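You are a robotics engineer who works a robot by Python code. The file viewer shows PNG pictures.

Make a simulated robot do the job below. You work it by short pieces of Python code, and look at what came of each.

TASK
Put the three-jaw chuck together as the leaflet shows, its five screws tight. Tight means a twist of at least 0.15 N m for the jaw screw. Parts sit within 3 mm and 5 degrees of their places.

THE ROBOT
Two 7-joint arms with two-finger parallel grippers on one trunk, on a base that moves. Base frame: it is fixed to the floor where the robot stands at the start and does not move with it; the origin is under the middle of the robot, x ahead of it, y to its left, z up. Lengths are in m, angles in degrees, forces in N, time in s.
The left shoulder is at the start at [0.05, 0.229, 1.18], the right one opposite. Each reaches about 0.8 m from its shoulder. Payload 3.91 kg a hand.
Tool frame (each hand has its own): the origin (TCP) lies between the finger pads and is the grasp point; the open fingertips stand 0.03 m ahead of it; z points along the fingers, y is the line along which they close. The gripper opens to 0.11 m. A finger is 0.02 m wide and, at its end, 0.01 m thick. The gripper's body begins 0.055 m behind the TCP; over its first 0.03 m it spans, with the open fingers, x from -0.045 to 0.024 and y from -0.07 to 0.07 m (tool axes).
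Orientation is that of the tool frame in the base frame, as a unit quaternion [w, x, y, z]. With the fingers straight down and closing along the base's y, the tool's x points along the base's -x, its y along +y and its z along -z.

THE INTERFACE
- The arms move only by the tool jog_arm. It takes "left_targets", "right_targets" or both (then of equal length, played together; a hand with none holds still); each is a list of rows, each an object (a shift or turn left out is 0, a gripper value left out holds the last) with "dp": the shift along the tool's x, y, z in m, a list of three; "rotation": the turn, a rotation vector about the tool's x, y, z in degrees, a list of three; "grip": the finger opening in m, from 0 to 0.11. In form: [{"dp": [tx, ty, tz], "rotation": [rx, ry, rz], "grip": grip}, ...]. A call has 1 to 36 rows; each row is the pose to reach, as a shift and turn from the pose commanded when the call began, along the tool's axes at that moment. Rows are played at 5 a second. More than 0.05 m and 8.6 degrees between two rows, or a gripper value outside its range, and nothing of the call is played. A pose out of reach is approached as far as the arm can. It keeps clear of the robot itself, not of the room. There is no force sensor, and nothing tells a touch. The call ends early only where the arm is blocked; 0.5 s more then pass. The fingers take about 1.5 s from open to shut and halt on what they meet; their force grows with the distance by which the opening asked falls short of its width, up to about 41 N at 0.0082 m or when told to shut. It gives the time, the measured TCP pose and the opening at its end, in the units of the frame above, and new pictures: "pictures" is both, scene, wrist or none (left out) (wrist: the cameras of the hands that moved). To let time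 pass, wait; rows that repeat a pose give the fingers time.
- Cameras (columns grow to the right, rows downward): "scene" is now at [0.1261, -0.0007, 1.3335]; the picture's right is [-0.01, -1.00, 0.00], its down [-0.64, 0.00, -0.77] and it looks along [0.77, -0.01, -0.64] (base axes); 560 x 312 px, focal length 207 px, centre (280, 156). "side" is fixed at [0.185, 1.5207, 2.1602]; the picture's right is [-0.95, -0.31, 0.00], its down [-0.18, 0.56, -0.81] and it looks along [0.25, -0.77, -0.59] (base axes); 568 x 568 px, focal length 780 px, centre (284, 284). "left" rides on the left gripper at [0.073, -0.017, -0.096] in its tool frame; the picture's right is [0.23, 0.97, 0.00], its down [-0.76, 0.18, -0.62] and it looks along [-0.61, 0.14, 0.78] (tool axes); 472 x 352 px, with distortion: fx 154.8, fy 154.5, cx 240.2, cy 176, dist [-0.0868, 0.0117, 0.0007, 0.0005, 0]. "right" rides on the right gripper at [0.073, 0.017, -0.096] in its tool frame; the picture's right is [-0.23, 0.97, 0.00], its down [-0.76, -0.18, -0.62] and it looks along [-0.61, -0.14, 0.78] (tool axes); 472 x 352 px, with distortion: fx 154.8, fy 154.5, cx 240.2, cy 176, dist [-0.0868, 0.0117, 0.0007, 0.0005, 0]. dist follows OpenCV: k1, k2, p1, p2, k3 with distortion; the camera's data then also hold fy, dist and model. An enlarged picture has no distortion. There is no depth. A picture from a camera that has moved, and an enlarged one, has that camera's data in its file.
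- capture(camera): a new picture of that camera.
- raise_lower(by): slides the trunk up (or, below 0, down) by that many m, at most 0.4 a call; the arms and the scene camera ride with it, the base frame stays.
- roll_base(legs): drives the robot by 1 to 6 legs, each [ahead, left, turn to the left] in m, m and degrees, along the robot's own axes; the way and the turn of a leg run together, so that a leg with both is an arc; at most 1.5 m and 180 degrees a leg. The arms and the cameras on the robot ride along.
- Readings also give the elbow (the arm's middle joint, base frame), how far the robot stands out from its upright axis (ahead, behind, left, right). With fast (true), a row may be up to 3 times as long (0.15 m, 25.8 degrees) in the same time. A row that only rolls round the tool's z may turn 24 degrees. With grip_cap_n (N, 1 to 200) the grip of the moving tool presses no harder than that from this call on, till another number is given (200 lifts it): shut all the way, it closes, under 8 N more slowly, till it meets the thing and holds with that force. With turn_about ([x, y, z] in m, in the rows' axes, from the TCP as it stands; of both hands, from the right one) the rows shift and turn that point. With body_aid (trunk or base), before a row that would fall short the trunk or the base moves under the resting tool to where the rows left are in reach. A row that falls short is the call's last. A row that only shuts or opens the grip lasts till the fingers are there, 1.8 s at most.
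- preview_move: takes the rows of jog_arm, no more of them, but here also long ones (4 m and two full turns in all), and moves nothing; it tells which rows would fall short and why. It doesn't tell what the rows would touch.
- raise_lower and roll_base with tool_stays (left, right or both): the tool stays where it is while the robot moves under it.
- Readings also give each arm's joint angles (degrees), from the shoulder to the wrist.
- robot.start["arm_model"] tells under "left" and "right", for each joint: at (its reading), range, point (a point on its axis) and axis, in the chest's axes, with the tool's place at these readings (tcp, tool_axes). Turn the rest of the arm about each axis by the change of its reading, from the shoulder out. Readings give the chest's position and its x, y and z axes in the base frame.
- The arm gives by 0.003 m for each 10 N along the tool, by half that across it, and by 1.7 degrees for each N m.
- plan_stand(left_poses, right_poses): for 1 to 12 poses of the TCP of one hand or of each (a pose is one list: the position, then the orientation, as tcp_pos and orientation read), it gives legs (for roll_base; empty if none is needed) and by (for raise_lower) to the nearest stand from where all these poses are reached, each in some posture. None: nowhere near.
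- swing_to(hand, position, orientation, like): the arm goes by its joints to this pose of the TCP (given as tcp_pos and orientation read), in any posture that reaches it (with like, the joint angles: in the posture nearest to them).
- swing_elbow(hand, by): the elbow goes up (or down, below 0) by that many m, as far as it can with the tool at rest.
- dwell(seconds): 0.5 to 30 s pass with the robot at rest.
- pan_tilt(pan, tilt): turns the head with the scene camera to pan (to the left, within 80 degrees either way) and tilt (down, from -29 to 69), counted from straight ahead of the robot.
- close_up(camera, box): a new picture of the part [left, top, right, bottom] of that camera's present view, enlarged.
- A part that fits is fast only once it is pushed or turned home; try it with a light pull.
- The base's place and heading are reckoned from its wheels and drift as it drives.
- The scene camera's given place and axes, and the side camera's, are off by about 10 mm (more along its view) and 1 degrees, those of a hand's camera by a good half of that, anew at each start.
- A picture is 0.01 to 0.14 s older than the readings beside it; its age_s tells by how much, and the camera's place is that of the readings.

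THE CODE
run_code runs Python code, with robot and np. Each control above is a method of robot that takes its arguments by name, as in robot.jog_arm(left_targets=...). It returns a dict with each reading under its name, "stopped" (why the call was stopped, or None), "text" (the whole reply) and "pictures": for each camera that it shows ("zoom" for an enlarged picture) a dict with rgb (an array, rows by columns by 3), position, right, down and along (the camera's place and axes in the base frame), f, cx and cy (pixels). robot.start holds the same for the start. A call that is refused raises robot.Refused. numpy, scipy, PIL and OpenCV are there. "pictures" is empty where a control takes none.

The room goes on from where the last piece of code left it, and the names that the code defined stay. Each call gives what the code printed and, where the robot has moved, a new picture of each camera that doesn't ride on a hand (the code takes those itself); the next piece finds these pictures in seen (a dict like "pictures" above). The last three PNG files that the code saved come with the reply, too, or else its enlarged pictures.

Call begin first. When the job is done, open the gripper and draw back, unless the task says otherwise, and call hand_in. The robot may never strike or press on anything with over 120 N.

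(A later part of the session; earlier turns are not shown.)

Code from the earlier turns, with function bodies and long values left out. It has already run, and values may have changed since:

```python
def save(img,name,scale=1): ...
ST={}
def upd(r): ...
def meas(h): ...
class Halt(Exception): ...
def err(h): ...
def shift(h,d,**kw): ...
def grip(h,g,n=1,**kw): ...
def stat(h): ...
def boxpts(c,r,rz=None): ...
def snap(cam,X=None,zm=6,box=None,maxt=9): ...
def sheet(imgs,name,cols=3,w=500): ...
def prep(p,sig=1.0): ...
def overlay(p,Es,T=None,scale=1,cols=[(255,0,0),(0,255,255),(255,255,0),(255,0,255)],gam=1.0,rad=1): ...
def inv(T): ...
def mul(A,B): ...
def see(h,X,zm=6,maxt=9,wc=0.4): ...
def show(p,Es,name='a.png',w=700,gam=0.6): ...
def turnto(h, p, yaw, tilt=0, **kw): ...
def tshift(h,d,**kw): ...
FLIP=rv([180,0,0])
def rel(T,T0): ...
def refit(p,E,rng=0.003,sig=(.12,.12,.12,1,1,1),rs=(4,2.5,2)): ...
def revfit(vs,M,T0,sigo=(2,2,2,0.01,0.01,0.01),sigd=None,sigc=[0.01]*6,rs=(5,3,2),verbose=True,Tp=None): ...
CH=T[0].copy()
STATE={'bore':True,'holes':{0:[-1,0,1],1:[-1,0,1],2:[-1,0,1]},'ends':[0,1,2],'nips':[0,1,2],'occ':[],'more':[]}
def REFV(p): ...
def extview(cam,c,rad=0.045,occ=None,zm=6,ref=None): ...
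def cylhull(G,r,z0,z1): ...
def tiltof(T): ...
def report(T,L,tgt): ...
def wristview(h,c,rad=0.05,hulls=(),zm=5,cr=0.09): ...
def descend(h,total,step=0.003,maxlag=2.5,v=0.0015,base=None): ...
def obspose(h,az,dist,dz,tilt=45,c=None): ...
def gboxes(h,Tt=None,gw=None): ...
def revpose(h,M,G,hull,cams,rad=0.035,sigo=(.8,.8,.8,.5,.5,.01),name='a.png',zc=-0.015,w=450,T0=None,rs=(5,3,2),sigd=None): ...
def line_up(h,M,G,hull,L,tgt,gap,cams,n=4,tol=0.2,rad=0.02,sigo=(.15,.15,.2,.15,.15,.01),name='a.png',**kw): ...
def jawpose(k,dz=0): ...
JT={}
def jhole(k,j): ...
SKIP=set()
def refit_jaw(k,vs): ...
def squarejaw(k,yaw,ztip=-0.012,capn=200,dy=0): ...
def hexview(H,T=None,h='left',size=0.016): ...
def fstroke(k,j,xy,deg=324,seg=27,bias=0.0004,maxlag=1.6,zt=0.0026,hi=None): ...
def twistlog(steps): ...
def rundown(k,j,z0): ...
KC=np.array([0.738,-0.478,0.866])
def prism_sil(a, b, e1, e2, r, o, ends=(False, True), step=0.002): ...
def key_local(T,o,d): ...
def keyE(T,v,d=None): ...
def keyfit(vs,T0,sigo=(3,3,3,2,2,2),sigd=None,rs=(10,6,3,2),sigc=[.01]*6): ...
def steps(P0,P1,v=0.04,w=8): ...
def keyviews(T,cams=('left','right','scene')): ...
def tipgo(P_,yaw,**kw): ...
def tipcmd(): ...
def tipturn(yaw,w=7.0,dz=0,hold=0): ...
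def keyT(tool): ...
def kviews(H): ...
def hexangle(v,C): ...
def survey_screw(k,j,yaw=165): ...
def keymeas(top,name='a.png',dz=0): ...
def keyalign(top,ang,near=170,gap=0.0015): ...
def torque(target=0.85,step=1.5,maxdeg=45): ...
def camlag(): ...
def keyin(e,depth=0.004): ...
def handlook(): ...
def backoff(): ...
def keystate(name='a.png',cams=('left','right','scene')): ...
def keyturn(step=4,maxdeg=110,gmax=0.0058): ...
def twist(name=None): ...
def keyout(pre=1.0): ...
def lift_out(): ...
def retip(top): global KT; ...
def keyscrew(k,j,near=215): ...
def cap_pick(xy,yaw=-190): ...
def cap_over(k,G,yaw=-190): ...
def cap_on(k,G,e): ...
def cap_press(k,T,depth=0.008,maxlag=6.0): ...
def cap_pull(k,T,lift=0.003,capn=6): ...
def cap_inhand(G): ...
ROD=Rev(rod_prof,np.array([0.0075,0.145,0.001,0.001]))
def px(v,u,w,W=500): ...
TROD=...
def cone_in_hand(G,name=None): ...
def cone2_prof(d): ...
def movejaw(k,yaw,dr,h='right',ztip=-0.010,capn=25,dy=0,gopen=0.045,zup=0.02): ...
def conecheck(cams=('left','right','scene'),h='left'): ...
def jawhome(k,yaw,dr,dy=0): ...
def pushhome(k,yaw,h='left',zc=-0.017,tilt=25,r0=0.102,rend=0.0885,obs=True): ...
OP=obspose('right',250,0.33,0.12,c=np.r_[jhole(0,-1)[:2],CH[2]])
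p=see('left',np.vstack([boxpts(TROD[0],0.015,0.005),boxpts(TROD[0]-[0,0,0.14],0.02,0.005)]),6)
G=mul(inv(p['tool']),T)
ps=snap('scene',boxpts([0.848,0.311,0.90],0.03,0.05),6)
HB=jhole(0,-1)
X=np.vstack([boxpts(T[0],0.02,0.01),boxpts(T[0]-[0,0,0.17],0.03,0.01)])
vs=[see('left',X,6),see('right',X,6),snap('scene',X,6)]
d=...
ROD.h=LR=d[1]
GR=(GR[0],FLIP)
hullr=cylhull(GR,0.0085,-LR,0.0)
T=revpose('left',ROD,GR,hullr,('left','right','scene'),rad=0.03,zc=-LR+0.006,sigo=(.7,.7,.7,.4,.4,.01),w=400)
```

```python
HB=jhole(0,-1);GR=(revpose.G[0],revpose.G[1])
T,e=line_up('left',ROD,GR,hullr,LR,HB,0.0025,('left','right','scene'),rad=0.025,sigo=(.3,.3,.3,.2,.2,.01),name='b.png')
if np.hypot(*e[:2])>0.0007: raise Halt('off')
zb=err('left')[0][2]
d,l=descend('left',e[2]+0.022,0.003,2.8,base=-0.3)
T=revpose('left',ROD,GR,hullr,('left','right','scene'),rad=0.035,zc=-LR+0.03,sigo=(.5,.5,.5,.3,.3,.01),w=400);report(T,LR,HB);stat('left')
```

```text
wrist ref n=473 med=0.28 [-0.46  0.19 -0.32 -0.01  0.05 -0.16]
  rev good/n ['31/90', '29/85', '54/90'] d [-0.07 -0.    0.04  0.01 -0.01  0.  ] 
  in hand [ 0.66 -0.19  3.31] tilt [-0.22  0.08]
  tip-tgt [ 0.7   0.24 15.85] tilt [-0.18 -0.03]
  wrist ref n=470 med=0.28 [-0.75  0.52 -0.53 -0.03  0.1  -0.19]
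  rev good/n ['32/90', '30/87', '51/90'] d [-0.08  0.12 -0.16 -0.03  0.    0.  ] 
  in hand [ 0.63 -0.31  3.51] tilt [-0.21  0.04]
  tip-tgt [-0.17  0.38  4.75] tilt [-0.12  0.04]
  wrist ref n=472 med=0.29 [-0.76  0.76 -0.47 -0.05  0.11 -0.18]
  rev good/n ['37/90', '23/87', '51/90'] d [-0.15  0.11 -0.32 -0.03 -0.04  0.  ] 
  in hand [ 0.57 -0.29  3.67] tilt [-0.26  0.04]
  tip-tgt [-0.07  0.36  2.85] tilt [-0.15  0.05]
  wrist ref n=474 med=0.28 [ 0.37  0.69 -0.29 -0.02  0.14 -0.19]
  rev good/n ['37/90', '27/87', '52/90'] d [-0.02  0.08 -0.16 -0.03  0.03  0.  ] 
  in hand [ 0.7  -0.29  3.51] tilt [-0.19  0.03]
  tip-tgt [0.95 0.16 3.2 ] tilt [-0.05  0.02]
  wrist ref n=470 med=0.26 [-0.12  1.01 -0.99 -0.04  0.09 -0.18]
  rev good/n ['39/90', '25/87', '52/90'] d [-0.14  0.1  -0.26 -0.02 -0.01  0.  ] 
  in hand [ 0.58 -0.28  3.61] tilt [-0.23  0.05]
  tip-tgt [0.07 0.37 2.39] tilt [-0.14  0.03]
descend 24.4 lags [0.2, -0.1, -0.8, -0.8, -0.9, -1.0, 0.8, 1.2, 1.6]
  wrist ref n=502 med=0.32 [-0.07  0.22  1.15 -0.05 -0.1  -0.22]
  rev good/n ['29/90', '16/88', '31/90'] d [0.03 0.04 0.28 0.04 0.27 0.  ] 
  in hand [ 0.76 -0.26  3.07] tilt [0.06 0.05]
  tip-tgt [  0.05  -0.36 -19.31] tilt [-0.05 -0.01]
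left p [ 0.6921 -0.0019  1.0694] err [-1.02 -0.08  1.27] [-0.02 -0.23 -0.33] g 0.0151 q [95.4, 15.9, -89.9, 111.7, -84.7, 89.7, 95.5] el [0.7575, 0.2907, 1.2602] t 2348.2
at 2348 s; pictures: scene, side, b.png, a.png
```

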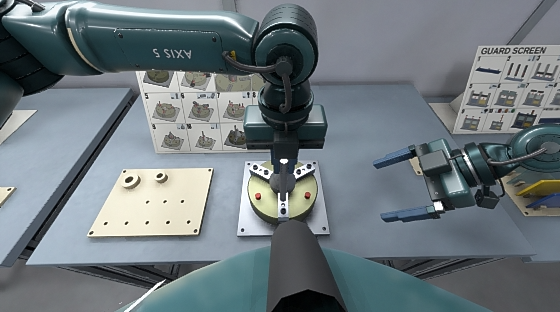

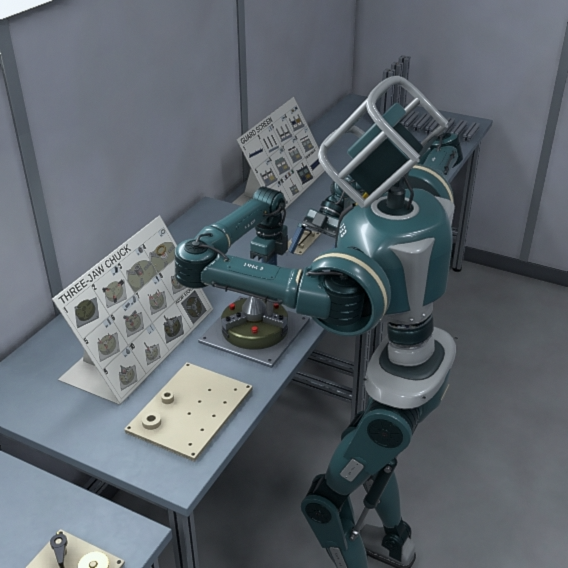

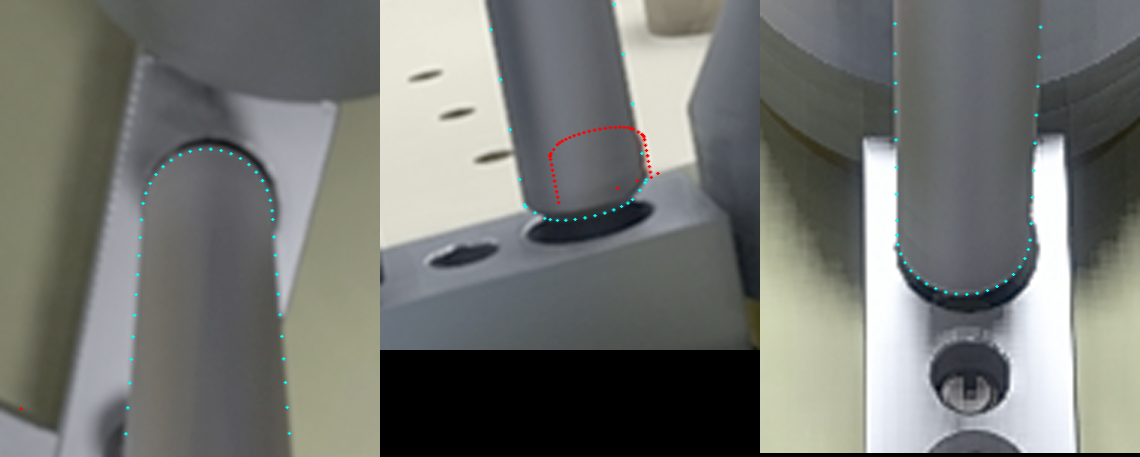

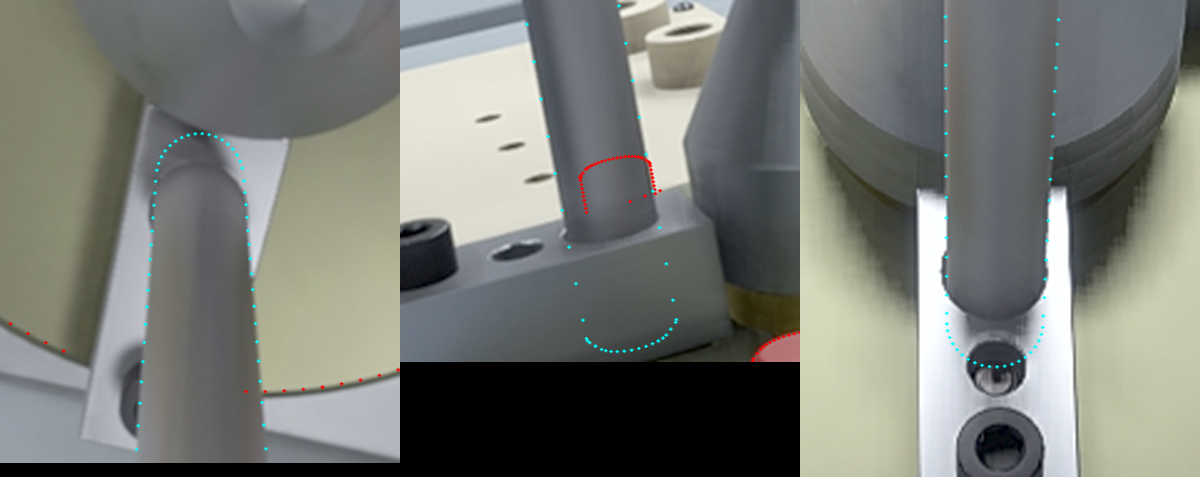

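```python
d,l=descend('left',0.005,0.0025,6,base=-0.3)
T=revpose('left',ROD,GR,hullr,('left','right','scene'),rad=0.035,zc=-LR+0.03,sigo=(.5,.5,.7,.3,.3,.01),name=None);report(T,LR,HB)
shift('left',[0,0,0.006],v=0.002,hold=1);print(np.round(err('left')[0],1))
grip('left',0.035,3);shift('left',[0,0,0.02],v=0.005);shift('left',[0,0,0.03],v=0.01,hold=1)
TRN=(HB+[0,0,LR-0.0197],np.eye(3))
def rodcheck(cams):
    X=np.vstack([boxpts(TRN[0],0.02,0.01),boxpts(CH,0.09,0.002)]);vs=[]
    rb=(TRN,np.array([-.008,-.008,-LR]),np.array([.008,.008,0]))
    for c in cams:
        p=see(c,X,6) if c in('left','right') else snap(c,X,6)
        prep(p);p['occ']=(gboxes('left') if c!='left' else [])+(gboxes('right') if c!='right' else [])+STATE['occ']+[rb]
        if c!='side':
            T,d,n,e=refit(p,REFV(p),**(dict(rng=0.004,sig=[.1,.1,.1,1.5,1.5,1.5]) if c=='scene' else {}));p['T']=T;print(c,n,round(e,2))
        p['occ'].pop();vs.append(p)
    T,_=revfit(vs,ROD,TRN,sigo=(3,3,2,1.2,1.2,.01),rs=(12,7,4,2));print('rod top rel',np.round((T[0]-TRN[0])*1000,2));report(T,LR,HB)
    sheet([overlay(v,[ROD.E(T,v)],scale=450/v['rgb'].shape[1],gam=0.6) for v in vs],'a.png',len(vs),450);return T
T=rodcheck(('left','right','scene'))
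```

```text
descend 5.0 lags [4.0, 6.5]
  wrist ref n=504 med=0.30 [-0.18 -0.03  6.12  0.   -0.2  -0.24]
  rev good/n ['27/90', '17/88', '33/90'] d [-0.19 -0.1   1.07  0.14  0.24  0.  ] 
  in hand [ 0.57 -0.08  2.27] tilt [0.05 0.16]
  tip-tgt [  0.08  -0.3  -18.55] tilt [-0.17 -0.17]
[-1.  -0.2  0.3]
left 499 0.29
right 235 0.26
scene 438 0.16
  rev good/n ['48/90', '40/88', '39/90'] d [-0.13 -0.09 -2.02 -0.07 -0.02  0.  ] 
rod top rel [-0.13 -0.09 -2.02]
  tip-tgt [ -0.08  -0.29 -21.72] tilt [-0.02  0.07]
at 2354 s; pictures: scene, side, a.png
```

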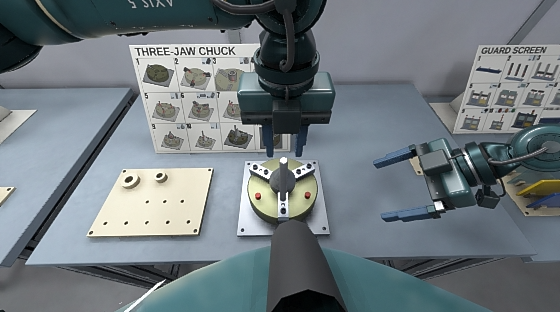

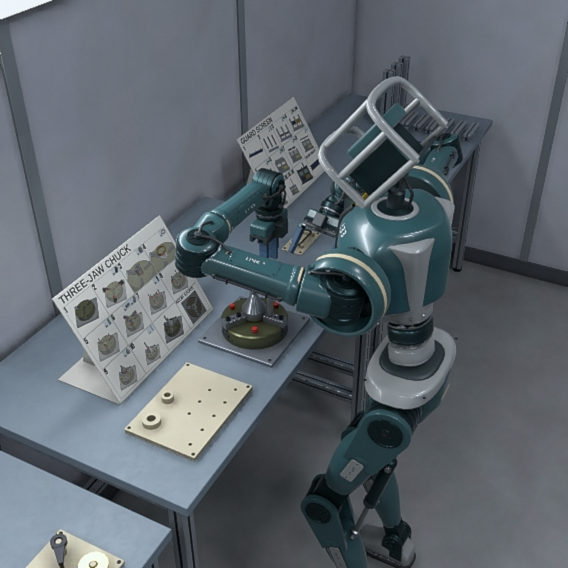

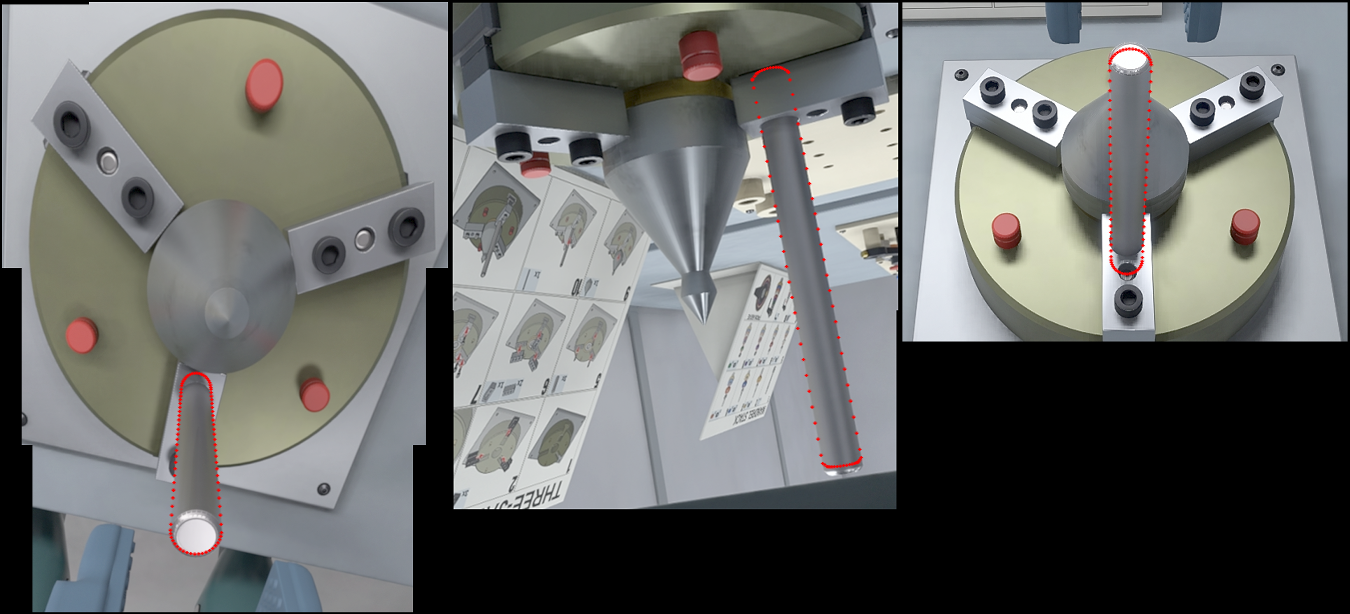

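```python
SKIP.clear();SKIP.update({0,1,2})
rb=(TRN,np.array([-.008,-.008,-LR]),np.array([.008,.008,0]));STATE['occ'].append(rb)
shift('left',[0,0,0.01]);turnto('left',[0.74,0.08,1.125],170,v=0.02)
turnto('left',[0.775,0.055,1.05],200,v=0.02,grip=0.06)
v1=wristview('left',CH+[0,0,0.02],0.095,zm=6)
hx=[]
for kj in((2,-1),(2,1)):
    a,C,amp,o=hexangle(v1,jhole(*kj)+[-0.0013*(kj[1]>0),0.0006*(kj[1]>0),0.0081]);print(kj,round(a,1),'jaw yaw',rel(JT[kj[0]],jawpose(kj[0]))[5]);hx.append(o)
turnto('left',[0.74,0.16,1.08],120);turnto('left',[0.68,0.36,1.10],0,grip=0.11)
turnto('right',[0.70,-0.22,1.06],-285,0);turnto('right',[0.765,-0.09,1.05],-230,grip=0.06)
v2=wristview('right',CH+[0,0,0.02],0.095,zm=6)
for kj in((1,-1),(1,1)):
    a,C,amp,o=hexangle(v2,jhole(*kj)+[-0.0007*(kj[1]<0),-0.0002,0.0082]);print(kj,round(a,1),'jaw yaw',rel(JT[kj[0]],jawpose(kj[0]))[5]);hx.append(o)
turnto('right',[0.70,-0.24,1.08],-200,grip=0.11)
v3=extview('scene',CH+[0,0,0.02],0.1);v4=extview('side',CH+[0,0,0.05],0.12)
for k in range(3): refit_jaw(k,[v1,v2,v3])
SKIP.clear()
sheet(hx,'b.png',4,300)
sheet([v3['rgb'],v4['rgb']],'a.png',2,650);save(v2['rgb'],'c.png',800/v2['rgb'].shape[1])
```

```text
wrist ref n=270 med=0.23 [-0.49  0.2  -0.37  0.28 -0.06 -0.07]
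(2, -1) 6.6 jaw yaw -1.77
(2, 1) 5.1 jaw yaw -1.77
  wrist ref n=295 med=0.17 [-0.19 -0.8   1.09  0.07 -0.02 -0.28]
(1, -1) 46.1 jaw yaw -0.65
(1, 1) 35.8 jaw yaw -0.65
  coarse 0.65 [-0. -0.  0.] 0
  fit n [28, 31, 54] / 72 med px [0.16, 0.27, 0.31] d [-0.01 -0.07 -0.18  0.    0.   -0.04]
  jaw 0 rel [ 0.33  0.09  0.12  0.    0.   -0.11]
  coarse 0.71 [-0.   0.3  0. ] 0
  fit n [33, 59, 49] / 60 med px [1.13, 0.34, 0.19] d [-0.21 -0.19  0.01  0.    0.   -0.1 ]
  jaw 1 rel [-0.08 -0.22  0.3   0.    0.   -0.74]
  coarse 0.64 [ 0.3 -0.   0. ] 0
  fit n [55, 9, 49] / 60 med px [0.45, 0.3, 0.17] d [-0.26 -0.05  0.05  0.    0.   -0.18]
  jaw 2 rel [-0.58  0.36  0.08  0.    0.   -1.95]
at 2371 s; pictures: scene, side, b.png, a.png, c.png
```

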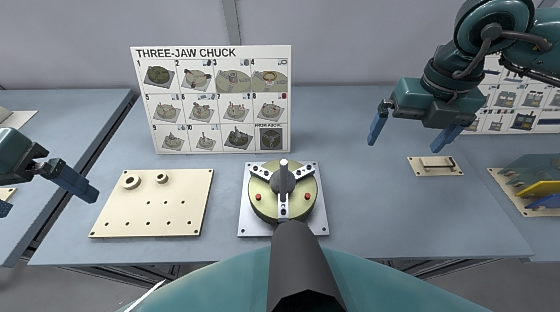

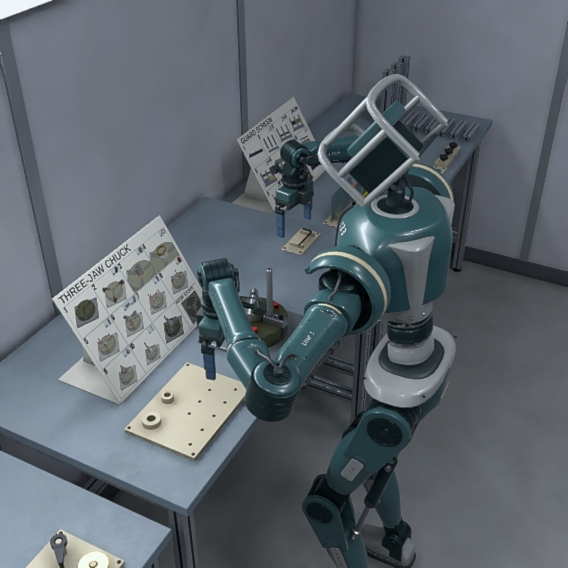

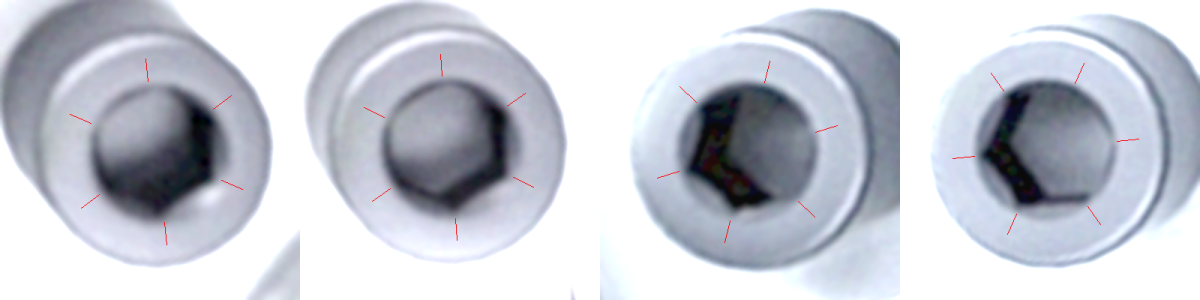

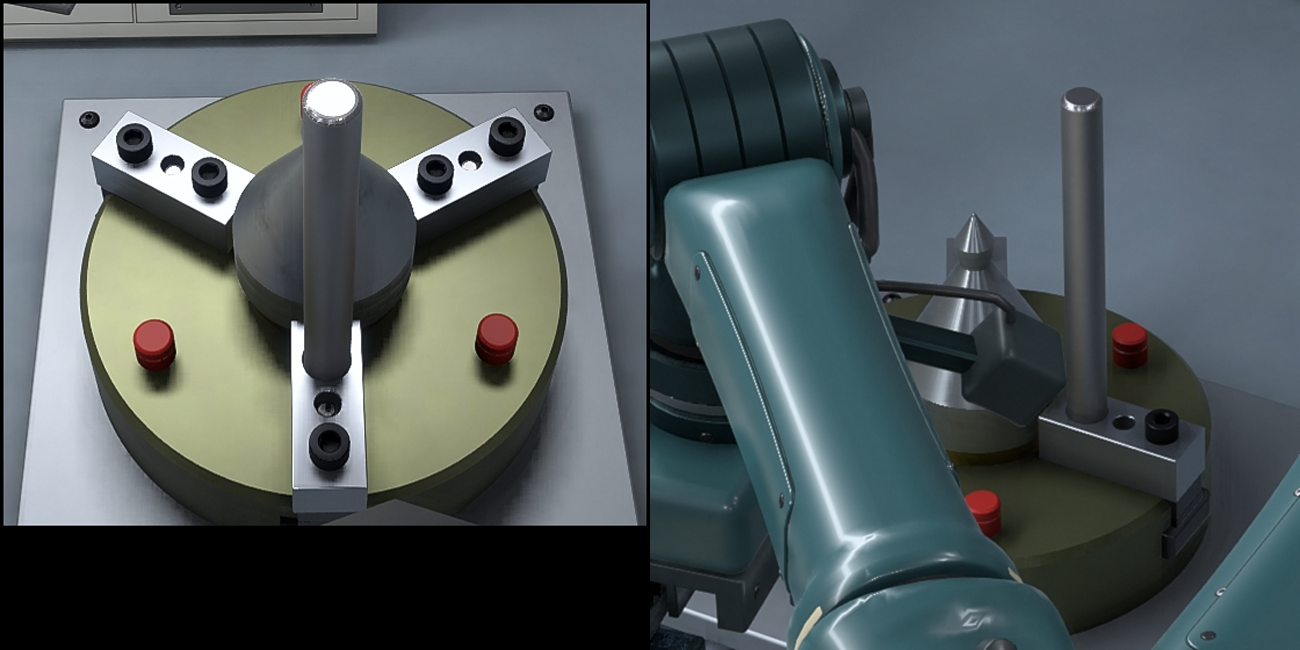

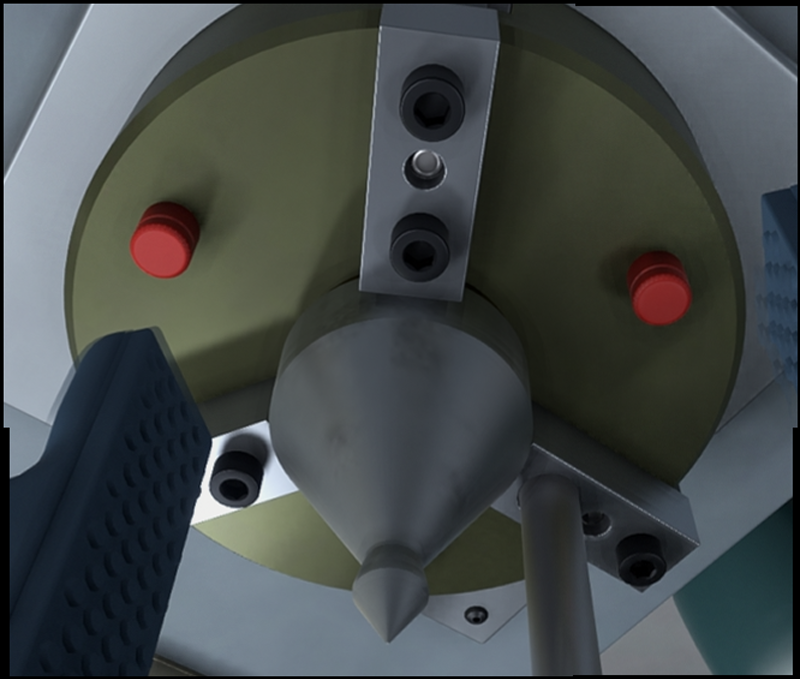

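```python
turnto('right',[0.63,-0.36,1.10],-190,grip=0.11);turnto('left',[0.66,0.44,1.10],0,grip=0.11)
upd(robot.dwell(seconds=2))
v3=snap('scene',boxpts(CH+[0,0,0.05],0.12,0.1),6);v4=snap('side',boxpts(CH+[0,0,0.05],0.12,0.1),6);v5=snap('scene',boxpts(KC,0.08,0.02),6)
sheet([v3['rgb'],v4['rgb'],v5['rgb']],'a.png',3,500);stat('left');stat('right')
```

```text
left p [0.6597 0.4398 1.102 ] err [-0.3 -0.2  2. ] [ 0.   -0.34 -0.34] g 0.1095 q [95.6, 111.4, -81.4, 134.6, -81.8, 101.0, -146.3] el [0.4059, 0.5853, 1.2285] t 2375.4
right p [ 0.6294 -0.3599  1.0994] err [-0.6  0.1 -0.6] [ 0.11 -0.01 -0.33] g 0.1101 q [85.1, 84.8, -74.1, 122.4, -84.4, 99.4, 38.3] el [0.3562, -0.4791, 1.238] t 2375.4
at 2375 s; pictures: scene, side, a.png
```

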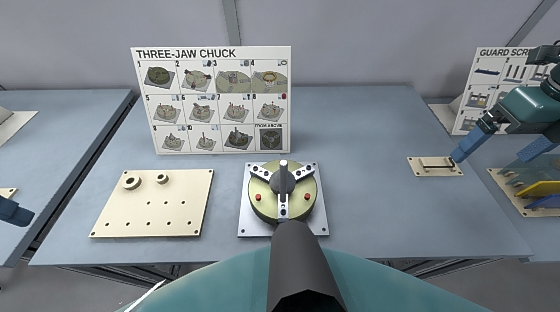

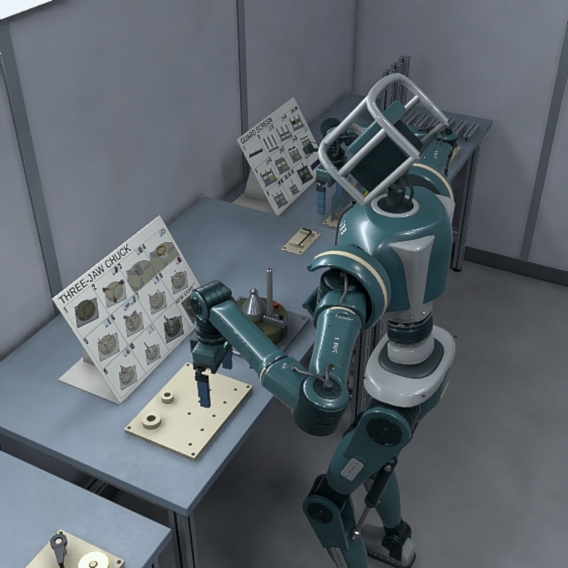

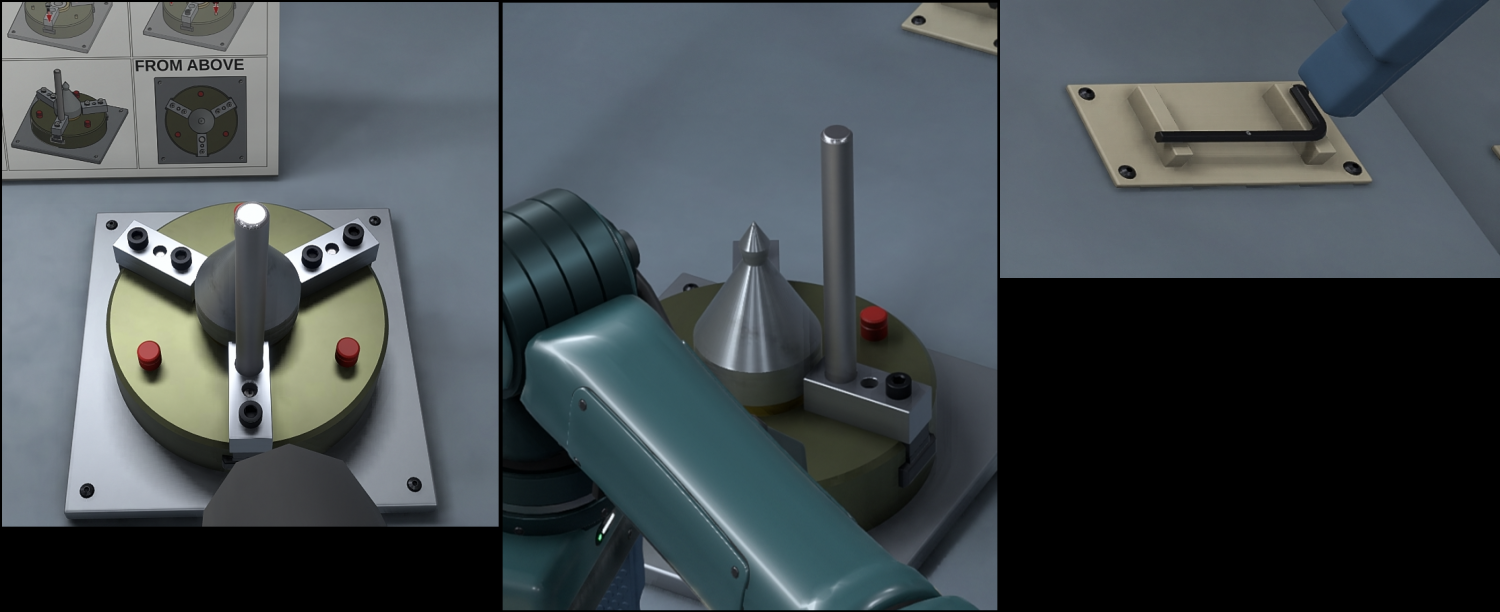

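Request:
hand_in()

```text
Handed in.
```

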